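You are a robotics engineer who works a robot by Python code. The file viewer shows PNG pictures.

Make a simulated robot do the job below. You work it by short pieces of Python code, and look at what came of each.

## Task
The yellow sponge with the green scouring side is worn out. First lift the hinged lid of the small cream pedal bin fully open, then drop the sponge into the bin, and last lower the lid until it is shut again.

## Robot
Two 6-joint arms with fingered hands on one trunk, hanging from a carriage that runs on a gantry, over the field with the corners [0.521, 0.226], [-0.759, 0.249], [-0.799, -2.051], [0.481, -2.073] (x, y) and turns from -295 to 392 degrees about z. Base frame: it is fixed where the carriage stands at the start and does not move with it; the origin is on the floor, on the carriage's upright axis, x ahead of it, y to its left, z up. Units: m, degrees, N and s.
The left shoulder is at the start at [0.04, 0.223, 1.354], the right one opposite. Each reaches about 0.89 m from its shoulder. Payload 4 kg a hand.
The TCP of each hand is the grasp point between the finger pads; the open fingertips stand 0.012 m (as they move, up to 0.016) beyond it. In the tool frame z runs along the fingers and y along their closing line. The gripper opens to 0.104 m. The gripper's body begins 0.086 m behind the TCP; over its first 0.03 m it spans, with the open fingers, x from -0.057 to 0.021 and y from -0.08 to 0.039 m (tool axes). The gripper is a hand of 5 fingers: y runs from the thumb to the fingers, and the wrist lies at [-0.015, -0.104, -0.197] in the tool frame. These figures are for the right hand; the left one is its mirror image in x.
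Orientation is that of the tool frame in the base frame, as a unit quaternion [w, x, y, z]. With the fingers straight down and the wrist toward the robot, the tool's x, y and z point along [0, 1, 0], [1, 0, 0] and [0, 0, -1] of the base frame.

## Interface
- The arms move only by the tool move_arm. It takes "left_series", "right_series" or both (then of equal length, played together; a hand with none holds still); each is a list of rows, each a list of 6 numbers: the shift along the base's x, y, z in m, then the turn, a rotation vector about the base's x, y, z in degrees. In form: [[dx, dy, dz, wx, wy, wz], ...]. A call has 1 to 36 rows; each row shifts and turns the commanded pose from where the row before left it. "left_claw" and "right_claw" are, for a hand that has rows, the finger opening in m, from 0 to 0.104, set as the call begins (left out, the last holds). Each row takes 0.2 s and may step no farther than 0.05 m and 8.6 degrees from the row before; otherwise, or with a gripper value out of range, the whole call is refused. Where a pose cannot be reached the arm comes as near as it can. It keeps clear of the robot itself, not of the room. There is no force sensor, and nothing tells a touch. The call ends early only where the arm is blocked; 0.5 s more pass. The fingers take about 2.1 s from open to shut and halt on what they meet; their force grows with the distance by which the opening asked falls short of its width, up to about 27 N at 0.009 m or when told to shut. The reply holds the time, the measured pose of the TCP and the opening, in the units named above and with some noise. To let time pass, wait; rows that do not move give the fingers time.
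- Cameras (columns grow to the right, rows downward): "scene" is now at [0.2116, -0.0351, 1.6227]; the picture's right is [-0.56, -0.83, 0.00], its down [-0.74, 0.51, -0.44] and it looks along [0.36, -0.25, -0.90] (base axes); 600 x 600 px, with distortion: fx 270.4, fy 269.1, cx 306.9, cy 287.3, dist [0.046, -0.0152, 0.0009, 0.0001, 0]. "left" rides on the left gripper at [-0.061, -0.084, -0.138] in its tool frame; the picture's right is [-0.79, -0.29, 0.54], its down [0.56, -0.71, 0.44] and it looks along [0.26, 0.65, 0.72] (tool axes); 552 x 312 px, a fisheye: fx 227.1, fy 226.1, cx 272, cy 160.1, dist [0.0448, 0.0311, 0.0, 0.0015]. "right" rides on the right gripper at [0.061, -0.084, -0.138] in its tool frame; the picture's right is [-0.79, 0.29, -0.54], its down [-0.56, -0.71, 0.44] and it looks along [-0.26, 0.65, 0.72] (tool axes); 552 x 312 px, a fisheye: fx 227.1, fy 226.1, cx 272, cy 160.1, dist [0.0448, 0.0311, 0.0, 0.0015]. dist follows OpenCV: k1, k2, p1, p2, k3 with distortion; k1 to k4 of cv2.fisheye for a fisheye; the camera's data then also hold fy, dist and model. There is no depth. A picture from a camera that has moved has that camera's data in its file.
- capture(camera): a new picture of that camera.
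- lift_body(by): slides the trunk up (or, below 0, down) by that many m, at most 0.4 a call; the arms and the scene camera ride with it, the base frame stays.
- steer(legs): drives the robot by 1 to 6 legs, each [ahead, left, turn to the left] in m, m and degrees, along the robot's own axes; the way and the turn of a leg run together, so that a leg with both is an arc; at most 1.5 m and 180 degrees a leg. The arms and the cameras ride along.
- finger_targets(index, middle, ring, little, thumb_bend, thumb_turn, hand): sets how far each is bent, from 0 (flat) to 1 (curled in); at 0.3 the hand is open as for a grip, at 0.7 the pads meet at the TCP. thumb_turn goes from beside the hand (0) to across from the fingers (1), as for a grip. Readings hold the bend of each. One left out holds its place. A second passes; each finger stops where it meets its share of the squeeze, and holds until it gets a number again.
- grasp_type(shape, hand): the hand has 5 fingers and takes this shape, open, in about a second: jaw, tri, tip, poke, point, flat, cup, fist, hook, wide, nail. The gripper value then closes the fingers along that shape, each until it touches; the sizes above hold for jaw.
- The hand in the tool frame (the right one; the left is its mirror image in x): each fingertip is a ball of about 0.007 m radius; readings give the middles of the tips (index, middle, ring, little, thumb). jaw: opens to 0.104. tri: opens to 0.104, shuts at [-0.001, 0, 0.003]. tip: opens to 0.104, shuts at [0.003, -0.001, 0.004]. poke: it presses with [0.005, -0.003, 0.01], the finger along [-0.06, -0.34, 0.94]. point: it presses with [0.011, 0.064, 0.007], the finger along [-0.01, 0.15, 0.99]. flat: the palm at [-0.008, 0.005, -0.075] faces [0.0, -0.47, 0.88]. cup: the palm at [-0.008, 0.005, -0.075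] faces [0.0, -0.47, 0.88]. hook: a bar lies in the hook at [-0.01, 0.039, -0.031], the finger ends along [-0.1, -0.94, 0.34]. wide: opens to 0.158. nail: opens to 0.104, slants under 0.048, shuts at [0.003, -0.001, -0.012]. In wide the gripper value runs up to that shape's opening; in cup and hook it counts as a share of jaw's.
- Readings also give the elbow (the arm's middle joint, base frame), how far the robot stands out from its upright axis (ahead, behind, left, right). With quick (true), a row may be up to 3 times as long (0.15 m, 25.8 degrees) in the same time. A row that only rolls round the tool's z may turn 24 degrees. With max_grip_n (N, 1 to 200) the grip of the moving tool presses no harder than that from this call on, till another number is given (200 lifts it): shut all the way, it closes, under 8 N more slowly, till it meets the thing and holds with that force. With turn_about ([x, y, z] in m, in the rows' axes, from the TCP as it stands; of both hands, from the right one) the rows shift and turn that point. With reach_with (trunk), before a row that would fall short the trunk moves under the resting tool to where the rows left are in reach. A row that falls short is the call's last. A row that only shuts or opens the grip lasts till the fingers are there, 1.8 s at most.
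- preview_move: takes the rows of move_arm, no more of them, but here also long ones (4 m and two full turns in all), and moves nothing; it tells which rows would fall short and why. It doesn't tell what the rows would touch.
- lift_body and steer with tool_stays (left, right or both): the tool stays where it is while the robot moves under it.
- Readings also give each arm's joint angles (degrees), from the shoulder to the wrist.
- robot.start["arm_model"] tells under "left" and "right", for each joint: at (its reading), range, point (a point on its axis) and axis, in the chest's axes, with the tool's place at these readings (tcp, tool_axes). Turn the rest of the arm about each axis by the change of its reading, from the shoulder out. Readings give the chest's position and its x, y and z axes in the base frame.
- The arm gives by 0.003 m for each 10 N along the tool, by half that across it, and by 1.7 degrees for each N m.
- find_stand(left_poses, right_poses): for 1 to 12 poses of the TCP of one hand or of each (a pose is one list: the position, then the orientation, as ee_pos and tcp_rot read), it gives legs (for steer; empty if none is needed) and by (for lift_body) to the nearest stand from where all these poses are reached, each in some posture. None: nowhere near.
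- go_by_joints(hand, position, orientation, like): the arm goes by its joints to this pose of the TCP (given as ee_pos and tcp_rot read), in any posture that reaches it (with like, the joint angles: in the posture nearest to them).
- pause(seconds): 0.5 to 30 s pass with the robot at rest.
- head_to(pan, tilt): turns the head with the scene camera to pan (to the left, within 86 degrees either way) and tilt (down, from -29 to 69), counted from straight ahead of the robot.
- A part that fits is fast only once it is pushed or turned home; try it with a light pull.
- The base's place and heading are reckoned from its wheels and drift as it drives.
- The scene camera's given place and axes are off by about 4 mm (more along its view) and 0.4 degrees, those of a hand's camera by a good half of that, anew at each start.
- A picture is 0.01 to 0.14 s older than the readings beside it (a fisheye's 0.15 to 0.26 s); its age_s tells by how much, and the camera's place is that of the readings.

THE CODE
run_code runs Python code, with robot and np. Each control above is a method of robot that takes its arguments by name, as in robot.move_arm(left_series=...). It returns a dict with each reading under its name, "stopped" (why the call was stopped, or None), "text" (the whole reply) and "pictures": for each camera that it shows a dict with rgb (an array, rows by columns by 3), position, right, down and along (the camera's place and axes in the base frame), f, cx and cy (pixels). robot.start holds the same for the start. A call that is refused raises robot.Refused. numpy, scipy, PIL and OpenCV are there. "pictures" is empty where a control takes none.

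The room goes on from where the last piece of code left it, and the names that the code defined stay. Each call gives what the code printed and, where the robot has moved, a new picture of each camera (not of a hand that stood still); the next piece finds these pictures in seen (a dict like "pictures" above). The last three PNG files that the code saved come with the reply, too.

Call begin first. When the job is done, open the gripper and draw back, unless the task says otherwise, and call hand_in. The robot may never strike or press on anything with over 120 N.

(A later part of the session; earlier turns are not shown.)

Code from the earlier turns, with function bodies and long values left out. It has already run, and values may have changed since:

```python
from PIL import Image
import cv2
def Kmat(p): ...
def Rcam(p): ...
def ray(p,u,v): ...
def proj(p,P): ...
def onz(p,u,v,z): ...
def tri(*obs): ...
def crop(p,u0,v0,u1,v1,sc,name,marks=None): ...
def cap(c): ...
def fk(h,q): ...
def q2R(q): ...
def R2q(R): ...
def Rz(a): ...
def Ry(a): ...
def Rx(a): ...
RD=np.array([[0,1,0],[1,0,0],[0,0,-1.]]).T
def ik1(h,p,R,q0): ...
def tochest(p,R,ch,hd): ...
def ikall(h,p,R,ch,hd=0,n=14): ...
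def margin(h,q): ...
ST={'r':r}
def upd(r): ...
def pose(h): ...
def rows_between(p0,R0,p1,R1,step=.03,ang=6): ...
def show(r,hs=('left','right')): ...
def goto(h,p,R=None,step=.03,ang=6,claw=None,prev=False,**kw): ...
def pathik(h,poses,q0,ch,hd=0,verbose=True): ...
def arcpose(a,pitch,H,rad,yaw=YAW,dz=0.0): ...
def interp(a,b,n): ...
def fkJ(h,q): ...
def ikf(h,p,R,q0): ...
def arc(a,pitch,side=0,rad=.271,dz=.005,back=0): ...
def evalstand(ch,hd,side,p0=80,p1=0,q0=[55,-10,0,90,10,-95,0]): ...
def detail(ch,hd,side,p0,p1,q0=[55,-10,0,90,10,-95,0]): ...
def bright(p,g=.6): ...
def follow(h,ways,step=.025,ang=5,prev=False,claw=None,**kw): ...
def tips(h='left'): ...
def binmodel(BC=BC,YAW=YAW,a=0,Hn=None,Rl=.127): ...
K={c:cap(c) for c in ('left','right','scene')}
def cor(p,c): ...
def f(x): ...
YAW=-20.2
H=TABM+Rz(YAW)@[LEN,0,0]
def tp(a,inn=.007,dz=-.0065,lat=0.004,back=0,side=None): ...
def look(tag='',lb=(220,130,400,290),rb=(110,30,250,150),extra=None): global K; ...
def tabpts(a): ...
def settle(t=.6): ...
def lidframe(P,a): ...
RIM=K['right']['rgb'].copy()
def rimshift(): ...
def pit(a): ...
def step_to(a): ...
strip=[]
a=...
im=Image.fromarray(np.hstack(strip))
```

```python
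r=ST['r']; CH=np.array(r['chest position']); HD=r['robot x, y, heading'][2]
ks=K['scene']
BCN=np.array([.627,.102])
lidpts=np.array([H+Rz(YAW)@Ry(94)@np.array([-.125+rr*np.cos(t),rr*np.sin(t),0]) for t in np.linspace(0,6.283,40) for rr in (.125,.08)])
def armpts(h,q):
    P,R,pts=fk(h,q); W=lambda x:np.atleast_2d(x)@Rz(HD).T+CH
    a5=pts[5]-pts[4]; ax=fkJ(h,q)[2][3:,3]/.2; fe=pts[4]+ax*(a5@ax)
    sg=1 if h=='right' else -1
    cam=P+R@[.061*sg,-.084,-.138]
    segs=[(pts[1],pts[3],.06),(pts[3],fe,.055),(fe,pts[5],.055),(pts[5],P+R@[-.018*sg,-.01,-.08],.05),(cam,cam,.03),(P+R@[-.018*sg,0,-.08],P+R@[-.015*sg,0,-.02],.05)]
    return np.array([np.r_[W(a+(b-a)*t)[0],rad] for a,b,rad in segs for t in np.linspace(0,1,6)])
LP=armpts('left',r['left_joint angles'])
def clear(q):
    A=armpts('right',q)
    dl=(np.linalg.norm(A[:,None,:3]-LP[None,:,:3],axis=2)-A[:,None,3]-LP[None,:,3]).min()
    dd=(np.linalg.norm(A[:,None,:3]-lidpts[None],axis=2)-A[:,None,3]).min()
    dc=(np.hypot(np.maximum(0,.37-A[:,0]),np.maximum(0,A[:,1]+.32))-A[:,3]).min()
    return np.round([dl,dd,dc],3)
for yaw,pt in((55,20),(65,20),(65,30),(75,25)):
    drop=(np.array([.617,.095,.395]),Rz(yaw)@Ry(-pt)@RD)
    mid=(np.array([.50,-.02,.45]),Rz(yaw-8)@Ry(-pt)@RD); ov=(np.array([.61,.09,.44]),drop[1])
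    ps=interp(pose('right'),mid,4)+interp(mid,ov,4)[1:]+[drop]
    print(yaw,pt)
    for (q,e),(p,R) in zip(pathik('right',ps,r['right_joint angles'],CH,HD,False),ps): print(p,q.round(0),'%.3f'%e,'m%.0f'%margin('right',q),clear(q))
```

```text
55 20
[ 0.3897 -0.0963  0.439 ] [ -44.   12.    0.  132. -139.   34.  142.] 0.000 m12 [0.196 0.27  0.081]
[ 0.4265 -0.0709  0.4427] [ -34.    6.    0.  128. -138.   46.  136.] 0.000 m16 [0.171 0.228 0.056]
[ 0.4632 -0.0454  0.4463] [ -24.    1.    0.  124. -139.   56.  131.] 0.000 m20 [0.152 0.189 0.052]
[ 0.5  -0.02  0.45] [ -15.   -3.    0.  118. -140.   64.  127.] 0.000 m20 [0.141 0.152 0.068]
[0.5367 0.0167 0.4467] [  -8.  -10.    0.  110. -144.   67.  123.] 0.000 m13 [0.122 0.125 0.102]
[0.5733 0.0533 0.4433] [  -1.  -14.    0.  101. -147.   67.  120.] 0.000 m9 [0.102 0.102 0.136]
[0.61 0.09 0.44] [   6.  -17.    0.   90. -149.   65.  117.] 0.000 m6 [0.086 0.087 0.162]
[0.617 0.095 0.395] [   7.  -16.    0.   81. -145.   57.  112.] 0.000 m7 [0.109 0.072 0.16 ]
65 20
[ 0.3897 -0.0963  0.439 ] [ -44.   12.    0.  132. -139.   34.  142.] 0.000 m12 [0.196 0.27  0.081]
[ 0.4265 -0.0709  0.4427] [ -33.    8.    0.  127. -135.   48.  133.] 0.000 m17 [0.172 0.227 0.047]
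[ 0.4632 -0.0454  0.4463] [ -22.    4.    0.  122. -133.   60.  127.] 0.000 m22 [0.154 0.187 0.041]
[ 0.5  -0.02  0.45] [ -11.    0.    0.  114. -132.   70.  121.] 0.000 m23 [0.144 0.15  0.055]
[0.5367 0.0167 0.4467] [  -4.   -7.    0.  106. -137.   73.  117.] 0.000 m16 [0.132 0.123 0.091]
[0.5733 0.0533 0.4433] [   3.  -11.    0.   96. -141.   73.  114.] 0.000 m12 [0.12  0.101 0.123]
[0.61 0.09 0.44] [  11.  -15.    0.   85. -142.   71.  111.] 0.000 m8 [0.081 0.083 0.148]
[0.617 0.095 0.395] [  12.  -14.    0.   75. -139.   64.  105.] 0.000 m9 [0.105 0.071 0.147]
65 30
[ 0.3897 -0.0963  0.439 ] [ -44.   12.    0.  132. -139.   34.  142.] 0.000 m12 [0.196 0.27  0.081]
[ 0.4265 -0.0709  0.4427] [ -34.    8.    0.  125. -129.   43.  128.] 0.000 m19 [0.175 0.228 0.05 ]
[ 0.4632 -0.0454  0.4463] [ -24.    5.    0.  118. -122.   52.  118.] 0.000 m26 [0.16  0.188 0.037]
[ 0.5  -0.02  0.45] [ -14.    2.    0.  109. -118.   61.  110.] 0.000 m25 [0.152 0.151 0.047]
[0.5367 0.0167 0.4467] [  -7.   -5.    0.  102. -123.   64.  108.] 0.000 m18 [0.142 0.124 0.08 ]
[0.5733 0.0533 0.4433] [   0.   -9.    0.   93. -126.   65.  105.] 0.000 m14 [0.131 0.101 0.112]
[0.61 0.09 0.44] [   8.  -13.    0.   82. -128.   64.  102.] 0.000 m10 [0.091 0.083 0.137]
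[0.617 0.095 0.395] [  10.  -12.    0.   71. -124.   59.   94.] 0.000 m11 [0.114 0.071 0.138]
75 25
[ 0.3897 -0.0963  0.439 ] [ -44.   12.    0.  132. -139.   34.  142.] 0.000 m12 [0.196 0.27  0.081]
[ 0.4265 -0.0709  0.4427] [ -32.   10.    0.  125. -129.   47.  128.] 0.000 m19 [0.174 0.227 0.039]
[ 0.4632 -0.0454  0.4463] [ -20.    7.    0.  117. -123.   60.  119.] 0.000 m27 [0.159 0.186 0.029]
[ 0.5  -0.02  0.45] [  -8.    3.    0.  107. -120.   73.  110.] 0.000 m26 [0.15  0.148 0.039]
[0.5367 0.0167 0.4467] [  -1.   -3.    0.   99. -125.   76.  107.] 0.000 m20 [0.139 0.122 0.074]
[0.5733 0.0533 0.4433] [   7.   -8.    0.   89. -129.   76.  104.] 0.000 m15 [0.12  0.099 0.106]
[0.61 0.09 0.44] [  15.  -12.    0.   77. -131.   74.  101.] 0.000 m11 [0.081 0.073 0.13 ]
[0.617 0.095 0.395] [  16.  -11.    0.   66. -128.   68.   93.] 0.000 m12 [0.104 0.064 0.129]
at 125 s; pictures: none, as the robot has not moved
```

```python
RDp=Rz(55)@Ry(-20)@RD
WAY=[(np.array([.475,-.015,.45]),Rz(44)@Ry(-20)@RD),(np.array([.61,.09,.44]),RDp)]
PARK=pose('right')
if follow('right',WAY,prev=True):
    r=follow('right',WAY,step=.02); r=settle(); print(r['right_finger_gap'])
```

```text
12 right hand would fall short: row 7, 8, 9, 10, 11, 12 (row 7: the arm would meet the robot's body; short by 0.01 m and 1.0 degrees; no clear posture reaches the last pose from here; it does with the tool turned by [16.0, 23.0, 10.0] degrees about the base axes; with reach_with the robot looks for a place from which the rows are in reach)
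right fingertips at the last pose, as now bent (base frame): [[0.607, 0.097, 0.436], [0.62, 0.087, 0.435], [0.633, 0.079, 0.44], [0.644, 0.065, 0.451], [0.592, 0.065, 0.425]]
at 125 s; pictures: scene
```

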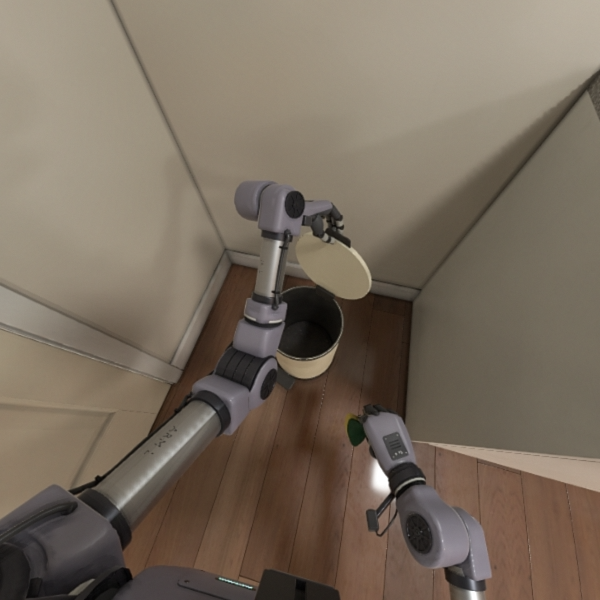

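```python
for yaw,pt in((75,30),(85,30),(80,40),(90,40),(95,30)):
    R_=Rz(yaw)@Ry(-pt)@RD
    ways=[(np.array([.46,0.0,.445]),Rz(yaw-25)@Ry(-pt)@RD),(np.array([.54,.06,.435]),Rz(yaw-8)@Ry(-pt)@RD),(np.array([.615,.09,.42]),R_),(np.array([.617,.092,.39]),R_)]
    ps=[];a=pose('right')
    for w in ways: ps+=interp(a,w,3)[1:]; a=w
    print('==',yaw,pt)
    for (q,e),(p,R) in zip(pathik('right',ps,r['right_joint angles'],CH,HD,False),ps): print(p,q.round(0),'%.3f'%e,'m%.0f'%margin('right',q),clear(q))
    follow('right',ways,prev=True)
```

```text
== 75 30
[ 0.4249 -0.0481  0.442 ] [ -35.    1.    0.  124. -128.   45.  120.] 0.000 m20 [0.157 0.229 0.073]
[0.46  0.    0.445] [ -25.   -6.    0.  116. -124.   55.  108.] 0.000 m17 [0.124 0.196 0.082]
[0.5  0.03 0.44] [ -14.   -8.    0.  106. -125.   63.  105.] 0.000 m15 [0.118 0.162 0.097]
[0.54  0.06  0.435] [  -3.  -10.    0.   94. -125.   69.  101.] 0.000 m13 [0.124 0.133 0.116]
[0.5775 0.075  0.4275] [   6.  -10.    0.   83. -124.   70.   98.] 0.000 m13 [0.124 0.102 0.121]
[0.615 0.09  0.42 ] [  15.  -10.    0.   70. -123.   70.   93.] 0.000 m13 [0.094 0.065 0.123]
[0.616 0.091 0.405] [  15.  -10.    0.   66. -121.   68.   90.] 0.000 m13 [0.103 0.064 0.123]
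[0.617 0.092 0.39 ] [  15.  -10.    0.   63. -120.   67.   87.] 0.000 m13 [0.113 0.062 0.122]
16 every row is in reach
right fingertips at the last pose, as now bent (base frame): [[0.612, 0.098, 0.387], [0.628, 0.094, 0.385], [0.643, 0.089, 0.39], [0.657, 0.078, 0.4], [0.61, 0.065, 0.369]]
== 85 30
[ 0.4249 -0.0481  0.442 ] [ -32.    4.    0.  123. -124.   49.  118.] 0.000 m21 [0.158 0.227 0.057]
[0.46  0.    0.445] [ -20.   -2.    0.  112. -119.   63.  105.] 0.000 m21 [0.127 0.193 0.065]
[0.5  0.03 0.44] [  -9.   -6.    0.  102. -121.   72.  102.] 0.000 m17 [0.122 0.16  0.086]
[0.54  0.06  0.435] [   3.   -8.    0.   89. -122.   77.   97.] 0.000 m15 [0.126 0.126 0.107]
[0.5775 0.075  0.4275] [  11.   -9.    0.   76. -122.   78.   93.] 0.000 m14 [0.117 0.086 0.113]
[0.615 0.09  0.42 ] [  21.   -9.    0.   61. -120.   77.   87.] 0.000 m14 [0.088 0.043 0.114]
[0.616 0.091 0.405] [  21.   -9.    0.   58. -120.   76.   84.] 0.000 m14 [0.098 0.041 0.112]
[0.617 0.092 0.39 ] [  22.   -9.    0.   54. -119.   74.   81.] 0.000 m14 [0.108 0.039 0.111]
18 every row is in reach
right fingertips at the last pose, as now bent (base frame): [[0.611, 0.097, 0.387], [0.627, 0.096, 0.386], [0.643, 0.094, 0.39], [0.659, 0.085, 0.401], [0.614, 0.064, 0.369]]
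== 80 40
[ 0.4249 -0.0481  0.442 ] [ -35.    2.    0.  120. -116.   43.  108.] 0.000 m24 [0.163 0.229 0.074]
[0.46  0.    0.445] [ -25.   -4.    0.  108. -105.   55.   91.] 0.000 m19 [0.136 0.195 0.077]
[0.5  0.03 0.44] [ -13.   -6.    0.   98. -108.   63.   91.] 0.000 m17 [0.13  0.161 0.09 ]
[0.54  0.06  0.435] [  -2.   -8.    0.   86. -110.   70.   89.] 0.000 m15 [0.136 0.13  0.105]
[0.5775 0.075  0.4275] [   7.   -8.    0.   74. -109.   71.   85.] 0.000 m15 [0.13  0.093 0.111]
[0.615 0.09  0.42 ] [  17.   -8.    0.   59. -108.   72.   80.] 0.000 m15 [0.1   0.053 0.112]
[0.616 0.091 0.405] [  18.   -8.    0.   56. -107.   71.   77.] 0.000 m15 [0.11  0.051 0.112]
[0.617 0.092 0.39 ] [  19.   -8.    0.   51. -106.   70.   74.] 0.000 m15 [0.12  0.049 0.111]
18 every row is in reach
right fingertips at the last pose, as now bent (base frame): [[0.611, 0.098, 0.388], [0.627, 0.095, 0.386], [0.643, 0.092, 0.39], [0.658, 0.08, 0.4], [0.612, 0.069, 0.365]]
== 90 40
[ 0.4249 -0.0481  0.442 ] [ -33.    4.    0.  119. -113.   47.  107.] 0.000 m25 [0.165 0.227 0.057]
[0.46  0.    0.445] [ -19.   -1.    0.  104. -103.   64.   91.] 0.000 m22 [0.139 0.192 0.058]
[0.5  0.03 0.44] [  -7.   -4.    0.   93. -106.   72.   90.] 0.000 m19 [0.134 0.158 0.078]
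[0.54  0.06  0.435] [   5.   -6.    0.   79. -108.   79.   86.] 0.000 m17 [0.139 0.117 0.098]
[0.5775 0.075  0.4275] [  14.   -7.    0.   66. -108.   80.   82.] 0.000 m16 [0.122 0.074 0.104]
[0.615 0.09  0.42 ] [  25.   -8.    0.   49. -108.   80.   75.] 0.000 m15 [0.093 0.028 0.099]
[0.616 0.091 0.405] [  26.   -7.    0.   44. -107.   79.   72.] 0.000 m16 [0.103 0.026 0.098]
[0.617 0.092 0.39 ] [  27.   -7.    0.   39. -106.   78.   68.] 0.000 m16 [0.114 0.024 0.096]
19 every row is in reach
right fingertips at the last pose, as now bent (base frame): [[0.611, 0.097, 0.388], [0.627, 0.097, 0.386], [0.643, 0.095, 0.391], [0.66, 0.086, 0.4], [0.617, 0.068, 0.365]]
== 95 30
[ 0.4249 -0.0481  0.442 ] [ -30.    6.    0.  121. -121.   52.  116.] 0.000 m23 [0.159 0.226 0.043]
[0.46  0.    0.445] [ -15.    0.    0.  108. -115.   72.  102.] 0.000 m23 [0.129 0.191 0.055]
[0.5  0.03 0.44] [  -3.   -4.    0.   96. -118.   80.   98.] 0.000 m19 [0.125 0.155 0.079]
[0.54  0.06  0.435] [   8.   -7.    0.   82. -120.   85.   92.] 0.000 m16 [0.128 0.111 0.102]
[0.5775 0.075  0.4275] [  17.   -8.    0.   68. -120.   85.   87.] 0.000 m15 [0.111 0.066 0.107]
[0.615 0.09  0.42 ] [  28.   -8.    0.   51. -120.   84.   80.] 0.000 m15 [0.082 0.02  0.102]
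[0.616 0.091 0.405] [  28.   -8.    0.   47. -119.   83.   77.] 0.000 m15 [0.092 0.016 0.1  ]
[0.617 0.092 0.39 ] [  29.   -8.    0.   42. -119.   81.   74.] 0.000 m15 [0.103 0.013 0.098]
20 every row is in reach
right fingertips at the last pose, as now bent (base frame): [[0.61, 0.096, 0.387], [0.626, 0.097, 0.386], [0.642, 0.098, 0.39], [0.66, 0.092, 0.401], [0.619, 0.064, 0.369]]
at 125 s; pictures: scene
```

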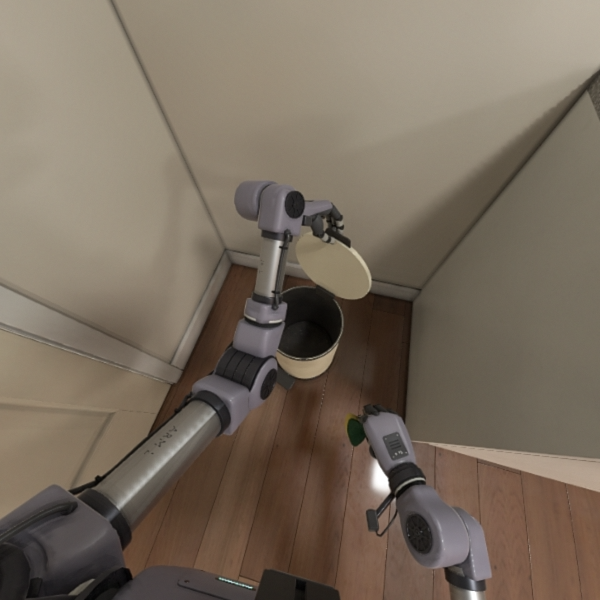

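```python
yaw,pt=75,30; RDp=Rz(yaw)@Ry(-pt)@RD
WAY=[(np.array([.46,0.0,.445]),Rz(yaw-25)@Ry(-pt)@RD),(np.array([.54,.06,.435]),Rz(yaw-8)@Ry(-pt)@RD),(np.array([.618,.10,.42]),RDp)]
r=follow('right',WAY,step=.018,ang=4); r=settle(); print(r['right_finger_gap'])
K={c:cor(cap(c),c) for c in ('left','right','scene')}
crop(K['scene'],250,210,400,400,6,'c.png',tips('right'))
```

```text
t 129.3 stopped None chest [0.1154, 0.0073, 0.8591] [0.1177, 0.0065, 1.2]
  right [0.5938, 0.0885, 0.4229] [0.038, 0.147, 0.955, 0.254] gap 0.0072 q [9.8, -11.4, 0.0, 76.7, -124.9, 69.4, 95.6] elb [0.2447, -0.1455, 0.5316]
  err [-0.0242 -0.0115  0.0029] [-0.2  0.2 -2.5]
0.0072
at 130 s; pictures: scene, right, c.png
```

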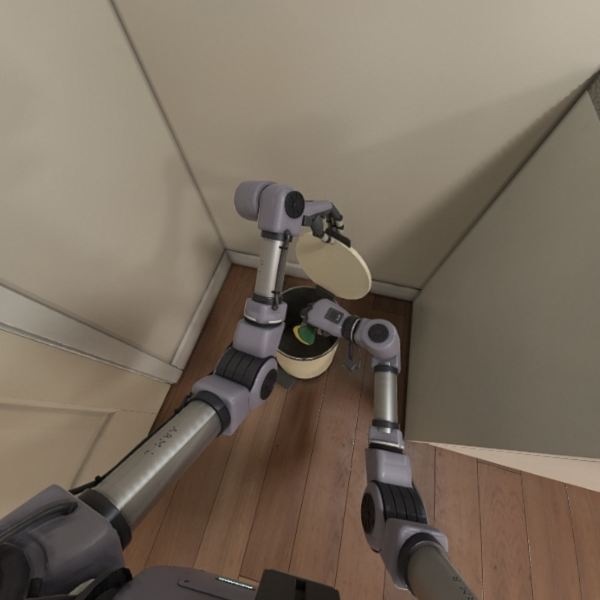

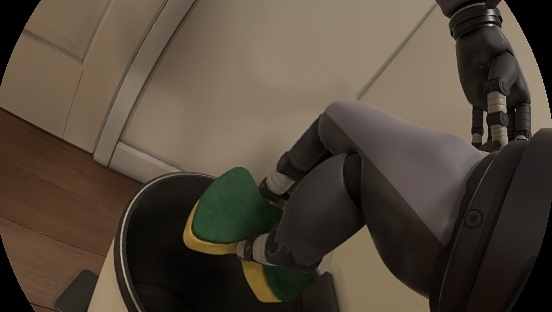

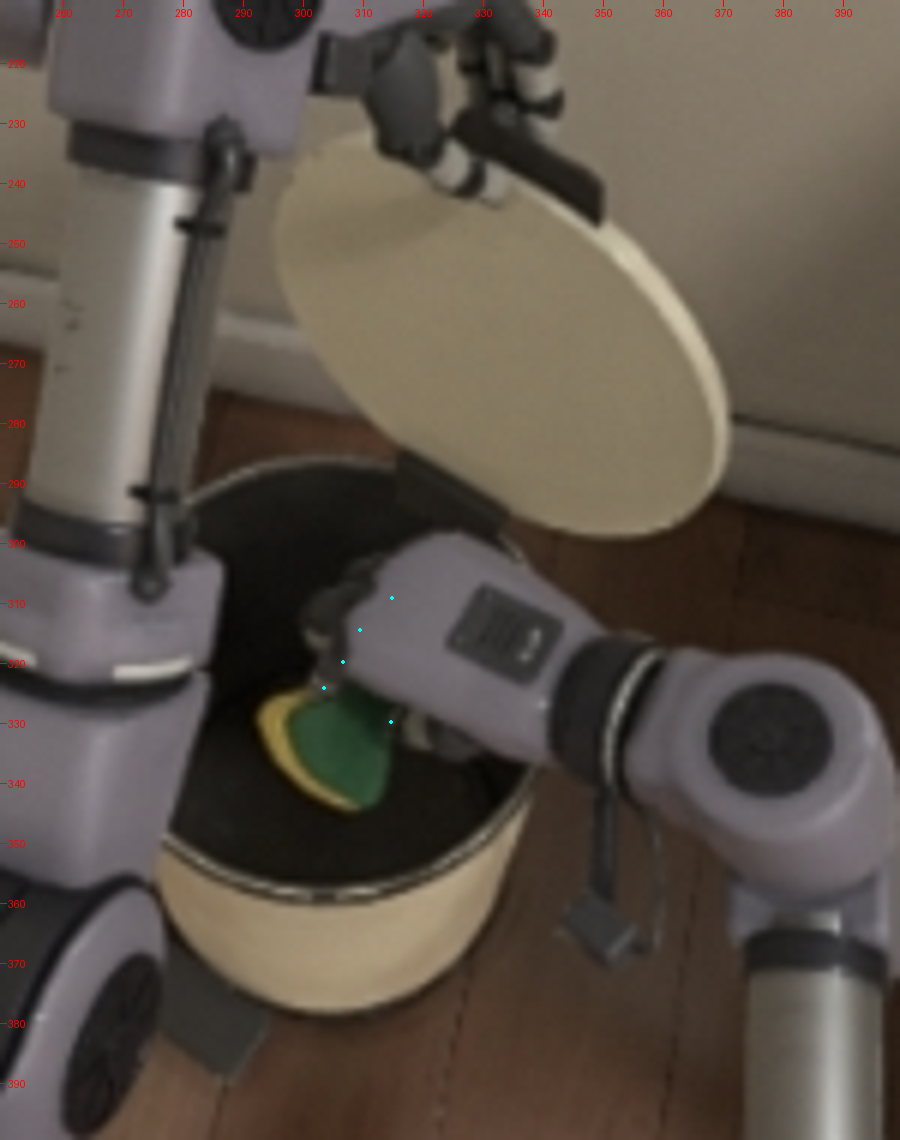

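```python
RD2=Rz(79)@Ry(-30)@RD
w=[(np.array([.615,.088,.41]),RD2),(np.array([.622,.094,.378]),RD2)]
print([(q.round(0),clear(q)) for q,e in pathik('right',w,r['right_joint angles'],CH,HD,False)])
if follow('right',w,step=.01,ang=3,prev=True):
    r=follow('right',w,step=.01,ang=3); r=settle()
K={c:cor(cap(c),c) for c in ('left','right','scene')}
crop(K['scene'],250,210,400,400,6,'c.png',tips('right'))
```

```text
[(array([  17.,   -9.,    0.,   65., -121.,   72.,   89.]), array([0.098, 0.056, 0.116])), (array([  19.,   -9.,    0.,   55., -118.,   68.,   82.]), array([0.117, 0.048, 0.118]))]
7 every row is in reach
right fingertips at the last pose, as now bent (base frame): [[0.618, 0.099, 0.377], [0.633, 0.096, 0.376], [0.649, 0.093, 0.38], [0.664, 0.082, 0.391], [0.617, 0.066, 0.359]]
t 131.7 stopped None chest [0.1157, 0.0075, 0.8591] [0.1177, 0.0065, 1.2]
  right [0.6233, 0.0941, 0.3789] [0.028, 0.093, 0.962, 0.257] gap 0.0072 q [19.5, -9.6, 0.0, 54.9, -118.5, 67.9, 82.0] elb [0.3041, -0.157, 0.5507]
  err [0.0013 0.0001 0.0009] [-0.1 -0.3 -0.1]
at 132 s; pictures: scene, right, c.png
```

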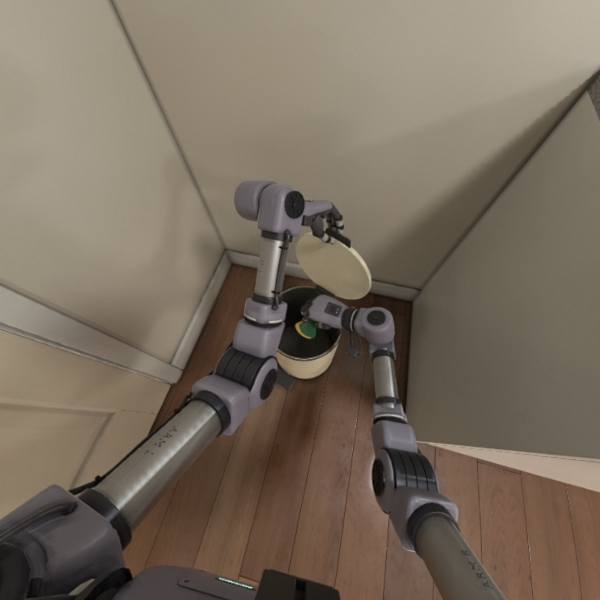

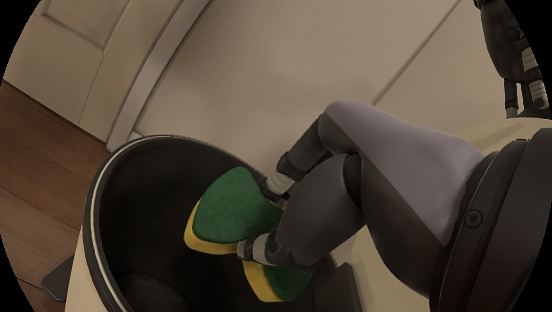

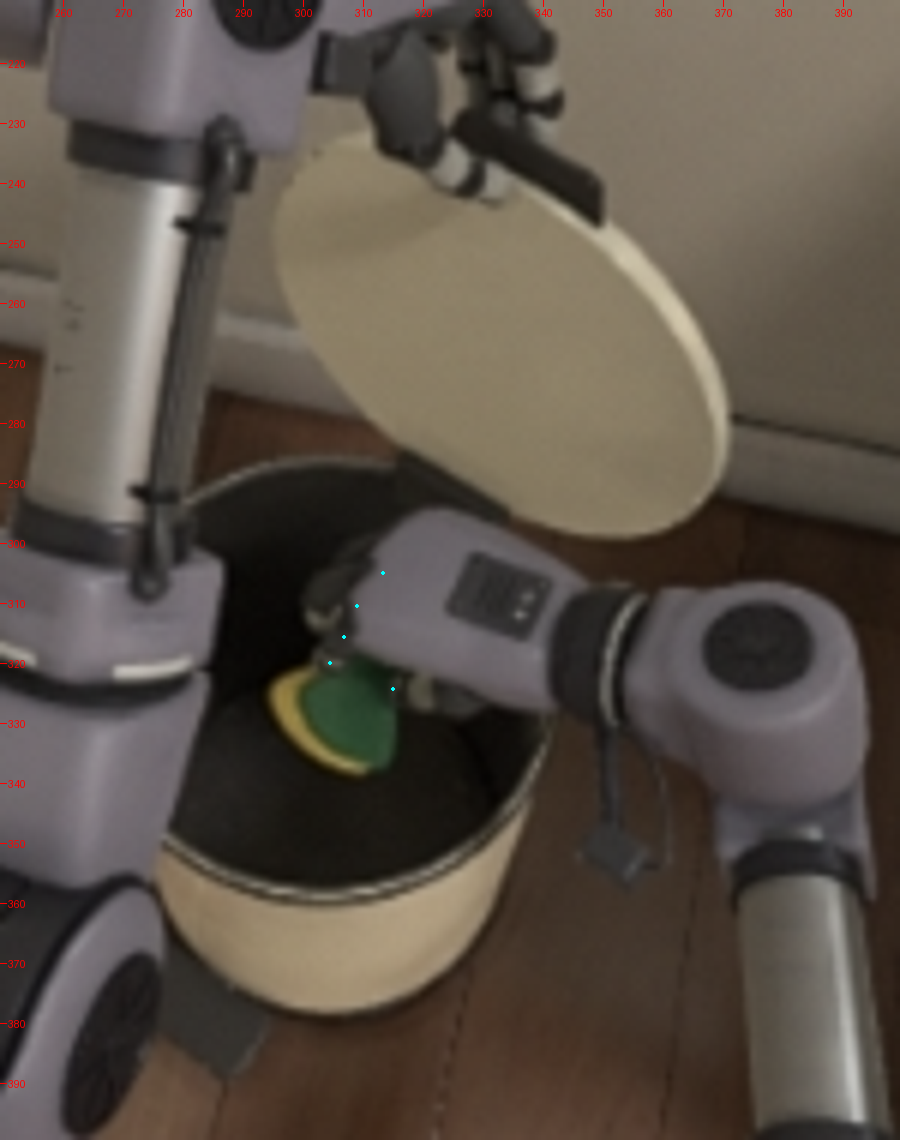

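```python
r=upd(robot.move_arm(right_series=[[0]*6]*4,right_claw=0.095)); r=settle(1.5); show(r); print(r['right_fingertips'])
K={c:cor(cap(c),c) for c in ('left','right','scene')}
crop(bright(K['scene'],.7),250,210,400,400,6,'c.png')
```

```text
t 135.4 stopped None chest [0.1156, 0.0074, 0.8591] [0.1177, 0.0065, 1.2]
  left [0.7551, 0.0607, 0.6069] [0.157, 0.8, 0.552, -0.176] gap 0.0155 q [42.0, -13.8, 0.0, 85.5, 20.9, -91.9, 1.2] elb [0.3984, 0.1559, 0.6312]
  right [0.6232, 0.0938, 0.3789] [0.028, 0.093, 0.962, 0.257] gap 0.097 q [19.5, -9.6, 0.0, 55.0, -118.5, 67.9, 82.0] elb [0.3041, -0.157, 0.5507]
[[0.0106, 0.0544, 0.0044], [-0.0097, 0.055, 0.0041], [-0.0314, 0.0555, 0.0014], [-0.0546, 0.0512, -0.0156], [0.0002, -0.0568, 0.0033]]
at 135 s; pictures: scene, right, c.png
```

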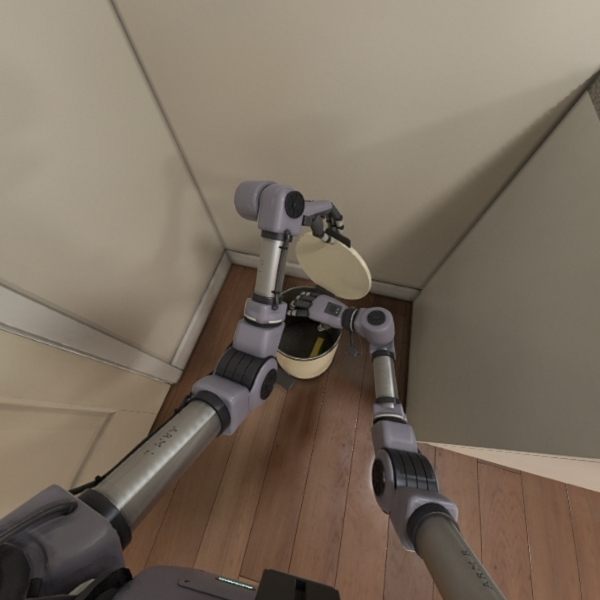

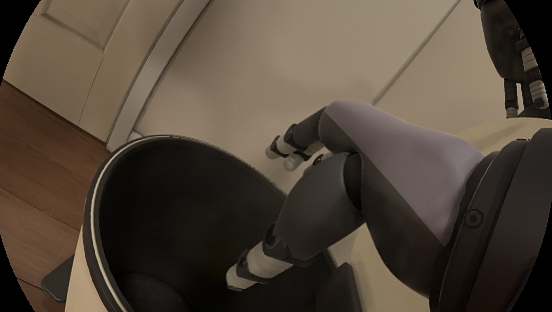

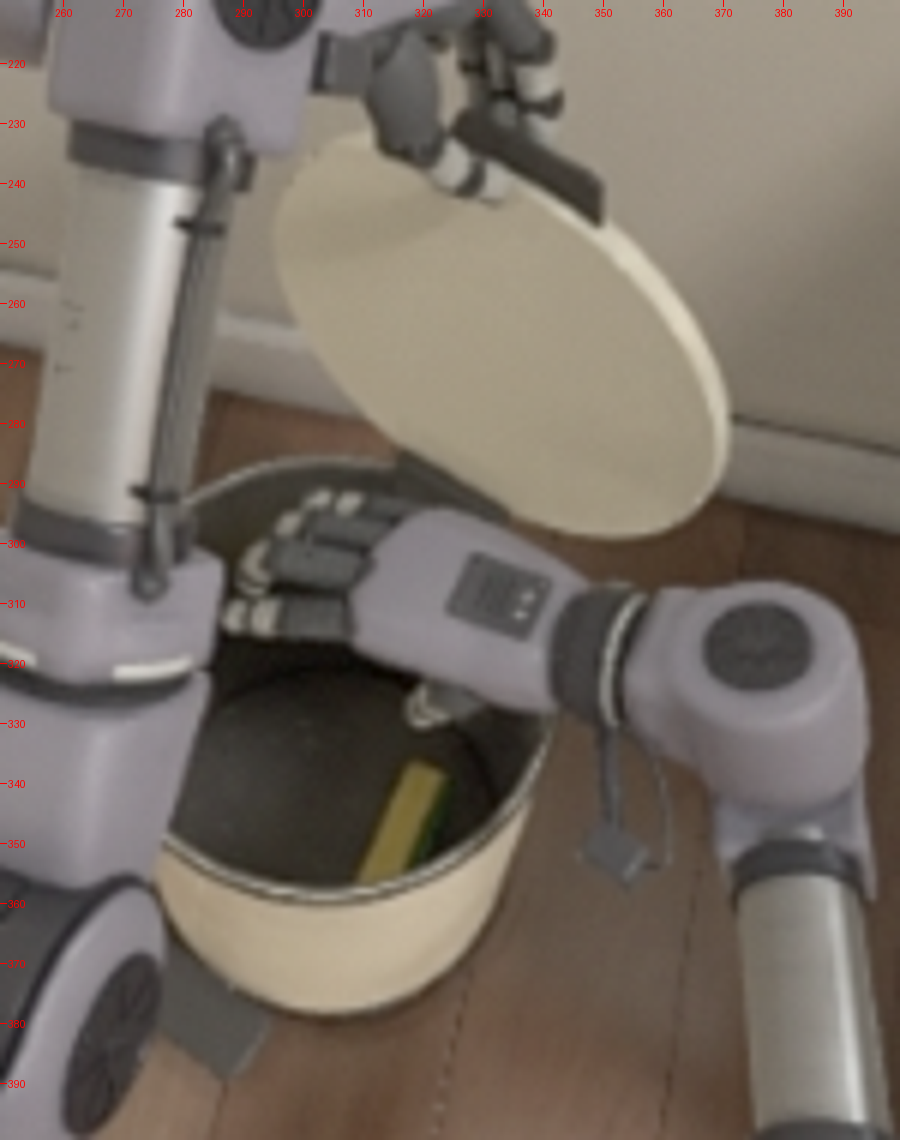

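```python
w=[(np.array([.612,.082,.435]),RD2),(np.array([.54,.04,.44]),Rz(68)@Ry(-30)@RD),(np.array([.46,-.015,.445]),Rz(48)@Ry(-28)@RD),PARK]
if follow('right',w,step=.018,ang=4,prev=True):
    r=follow('right',w,step=.018,ang=4); r=settle()
look(rb=(160,0,400,180),extra=tabpts(93.5))
crop(bright(K['scene'],.7),250,210,400,400,6,'c.png')
```

```text
21 every row is in reach
right fingertips at the last pose, as now bent (base frame): [[0.429, -0.06, 0.456], [0.44, -0.078, 0.456], [0.449, -0.097, 0.459], [0.452, -0.122, 0.473], [0.345, -0.12, 0.415]]
t 140.1 stopped None chest [0.1153, 0.0073, 0.8591] [0.1177, 0.0065, 1.2]
  right [0.3901, -0.0969, 0.4386] [0.095, 0.496, 0.847, 0.168] gap 0.097 q [-43.5, 11.2, 0.0, 131.0, -138.5, 34.2, 140.5] elb [-0.0496, -0.2846, 0.5917]
  err [ 0.0004 -0.0006 -0.0004] [ 0.4 -0.2 -0.1]
at 141 s; pictures: scene, right, a.png, b.png, c.png
```

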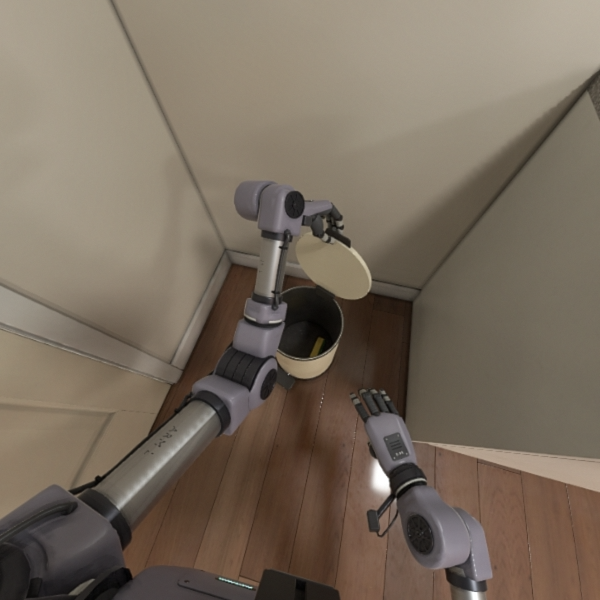

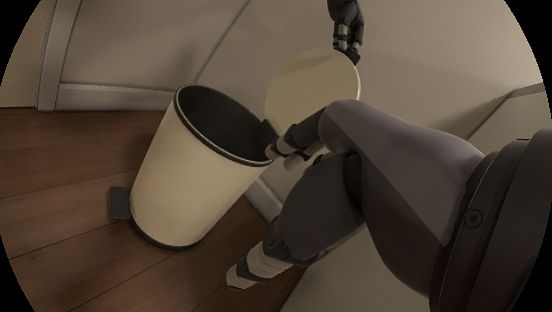

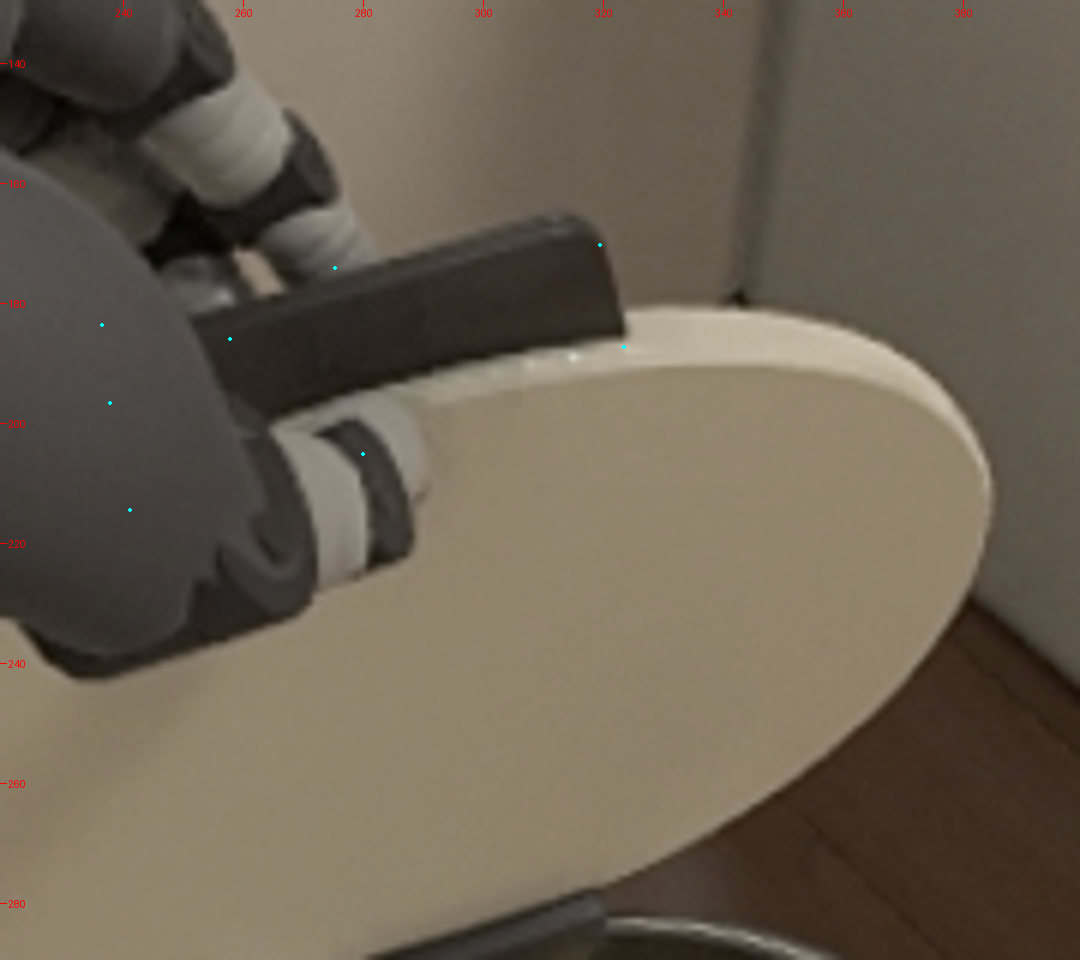

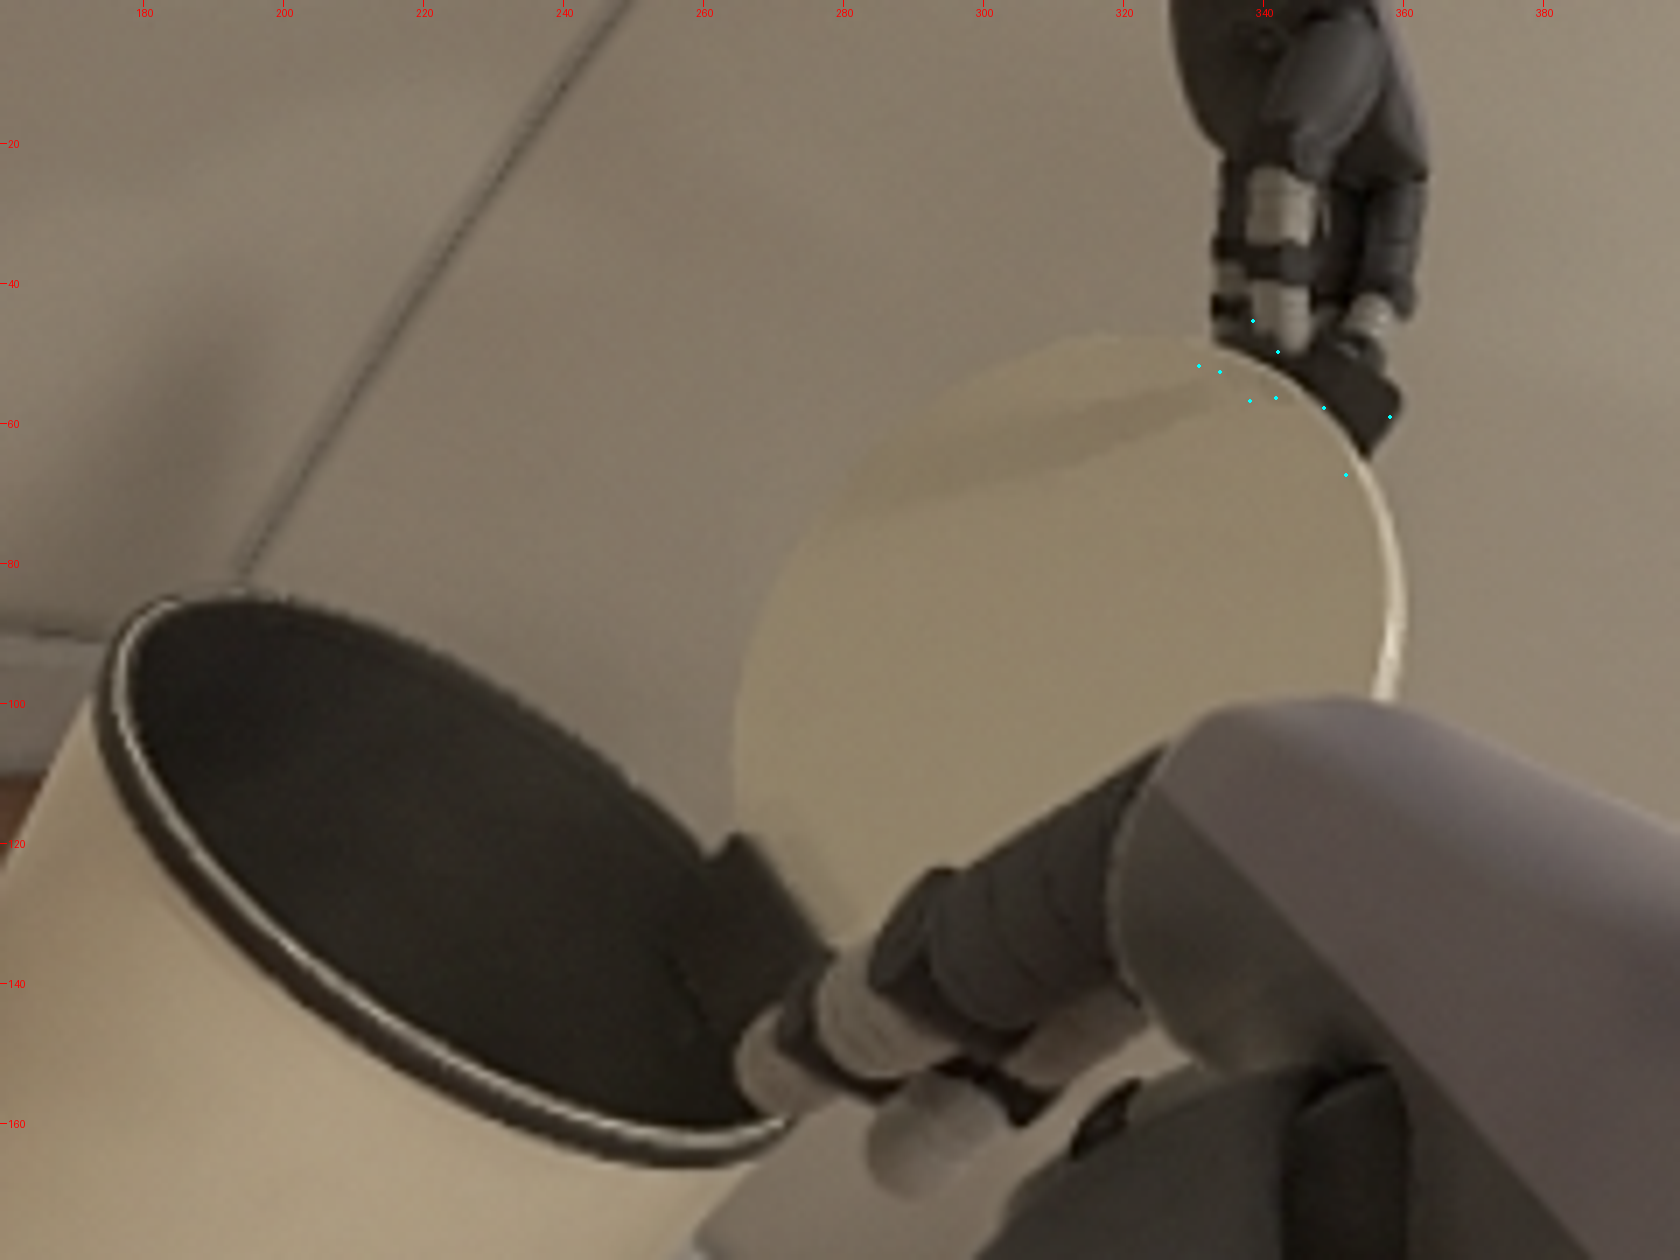

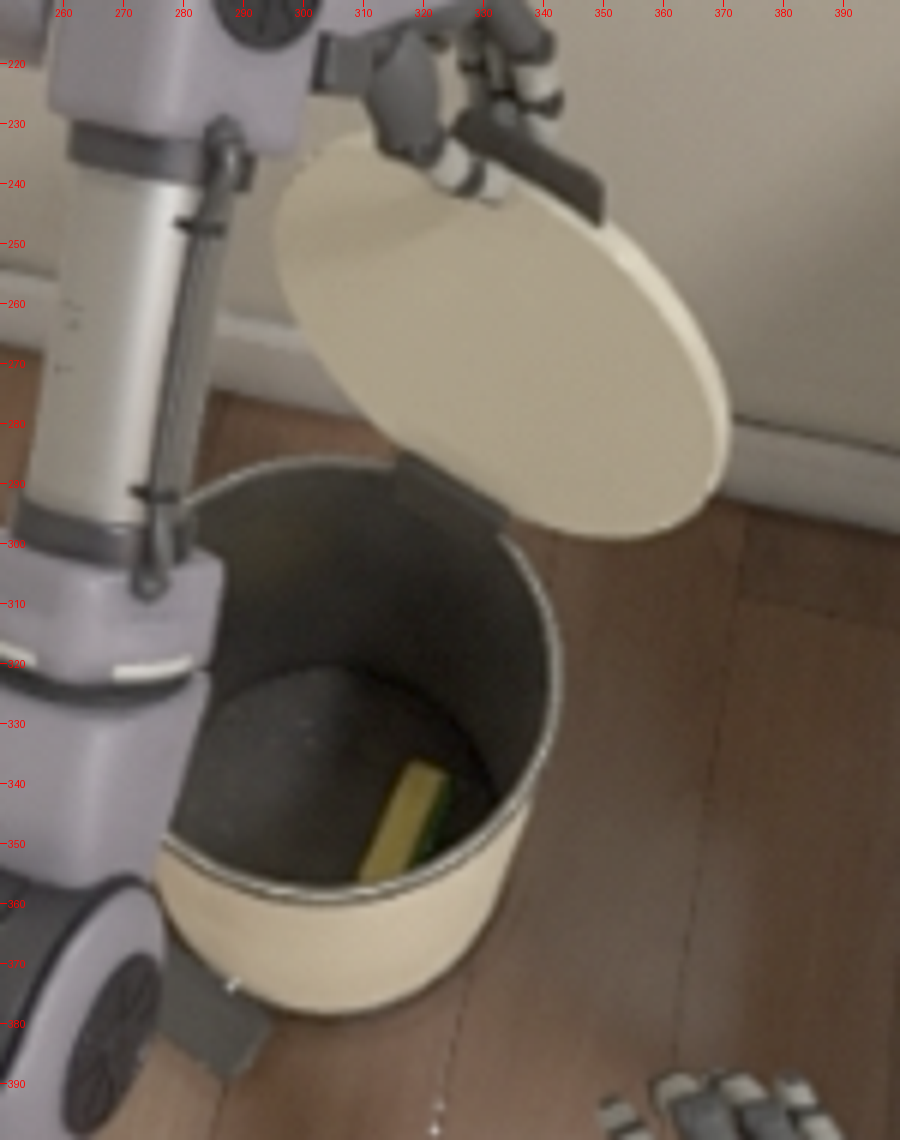

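```python
RIM=K['right']['rgb'].copy()
H=np.array([.7440,.0575,.35]); YAW=-20.9
strip=[]
for a in (89,86,82,77,71,65):
    s_=step_to(a)
    if np.abs(s_).max()>1.0: break
im=Image.fromarray(np.hstack(strip)); im.resize((im.width*3,im.height*3),Image.BICUBIC).save('c.png')
look(rb=(160,0,350,180),extra=tabpts(a+1))
```

```text
t 141.5 stopped None chest [0.1157, 0.0073, 0.8591] [0.1177, 0.0065, 1.2]
  left [0.7477, 0.0631, 0.6048] [0.166, 0.807, 0.542, -0.167] gap 0.0157 q [40.1, -13.4, 0.0, 88.7, 22.2, -92.1, -0.2] elb [0.3925, 0.1564, 0.6241]
  err [ 0.0009 -0.0015 -0.0012] [ 0.2 -0.1 -0.1]
89 rim [0.0278 0.2433] thumb [[0.01, -0.0023, 0.0331], [0.0172, 0.0141, 0.0324], [0.0095, 0.0034, 0.0025]] [0.55, 0.55, 0.45, 0.3, 0.65, 1.0]
t 143.0 stopped None chest [0.1155, 0.0074, 0.8591] [0.1177, 0.0065, 1.2]
  left [0.7346, 0.0686, 0.6058] [0.188, 0.807, 0.537, -0.159] gap 0.0157 q [36.7, -12.9, 0.0, 94.1, 23.9, -92.0, -0.5] elb [0.3777, 0.1562, 0.6098]
  err [ 0.0003 -0.0008  0.0002] [-0.5  0.2 -0. ]
86 rim [0.0286 0.3027] thumb [[0.0087, -0.0015, 0.0325], [0.0162, 0.0148, 0.0317], [0.0081, 0.0041, 0.0019]] [0.55, 0.55, 0.45, 0.3, 0.65, 1.0]
t 144.6 stopped None chest [0.1156, 0.0075, 0.8591] [0.1177, 0.0065, 1.2]
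  left [0.7179, 0.0778, 0.6034] [0.208, 0.811, 0.531, -0.134] gap 0.0157 q [32.0, -12.6, 0.0, 101.0, 24.7, -91.3, -2.3] elb [0.357, 0.163, 0.5914]
  err [ 0.0002  0.0021 -0.0006] [ 0.4 -0.2  0.1]
82 rim [0.0524 0.2927] thumb [[0.0097, 0.0007, 0.0316], [0.0168, 0.0171, 0.0308], [0.0087, 0.0063, 0.001]] [0.55, 0.55, 0.45, 0.3, 0.65, 1.0]
t 146.3 stopped None chest [0.1153, 0.0075, 0.8591] [0.1177, 0.0065, 1.2]
  left [0.6957, 0.084, 0.6013] [0.242, 0.81, 0.522, -0.116] gap 0.0157 q [26.4, -11.4, 0.0, 108.1, 28.0, -89.1, -3.3] elb [0.328, 0.1666, 0.5715]
  err [-0.0015  0.0005  0.0011] [-0.2  0.1  0.3]
77 rim [-0.0309  0.3131] thumb [[0.008, -0.001, 0.0312], [0.0153, 0.0154, 0.0302], [0.0068, 0.0044, 0.0005]] [0.55, 0.55, 0.45, 0.3, 0.65, 1.0]
t 148.2 stopped None chest [0.1155, 0.0074, 0.8591] [0.1177, 0.0065, 1.2]
  left [0.6722, 0.0912, 0.5927] [0.275, 0.812, 0.508, -0.089] gap 0.0157 q [19.9, -9.9, 0.0, 114.8, 31.6, -85.4, -6.1] elb [0.296, 0.1718, 0.5519]
  err [-0.0009 -0.0015 -0.0005] [0.1 0.2 0. ]
71 rim [0.0981 0.3276] thumb [[0.0105, -0.0031, 0.0319], [0.0178, 0.0133, 0.031], [0.0088, 0.0026, 0.0014]] [0.55, 0.55, 0.45, 0.3, 0.65, 1.0]
t 150.2 stopped None chest [0.1155, 0.0074, 0.8591] [0.1177, 0.0065, 1.2]
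  left [0.65, 0.1025, 0.5837] [0.315, 0.809, 0.492, -0.061] gap 0.0157 q [12.6, -6.6, 0.0, 120.4, 37.5, -78.6, -8.7] elb [0.255, 0.1943, 0.5321]
  err [0.0002 0.0009 0.0002] [-0.3 -0.1 -0. ]
65 rim [0.1517 0.3636] thumb [[0.0096, -0.0002, 0.0322], [0.017, 0.0161, 0.0312], [0.008, 0.0054, 0.0016]] [0.55, 0.55, 0.45, 0.3, 0.65, 1.0]
at 151 s; pictures: scene, left, c.png, a.png, b.png
```

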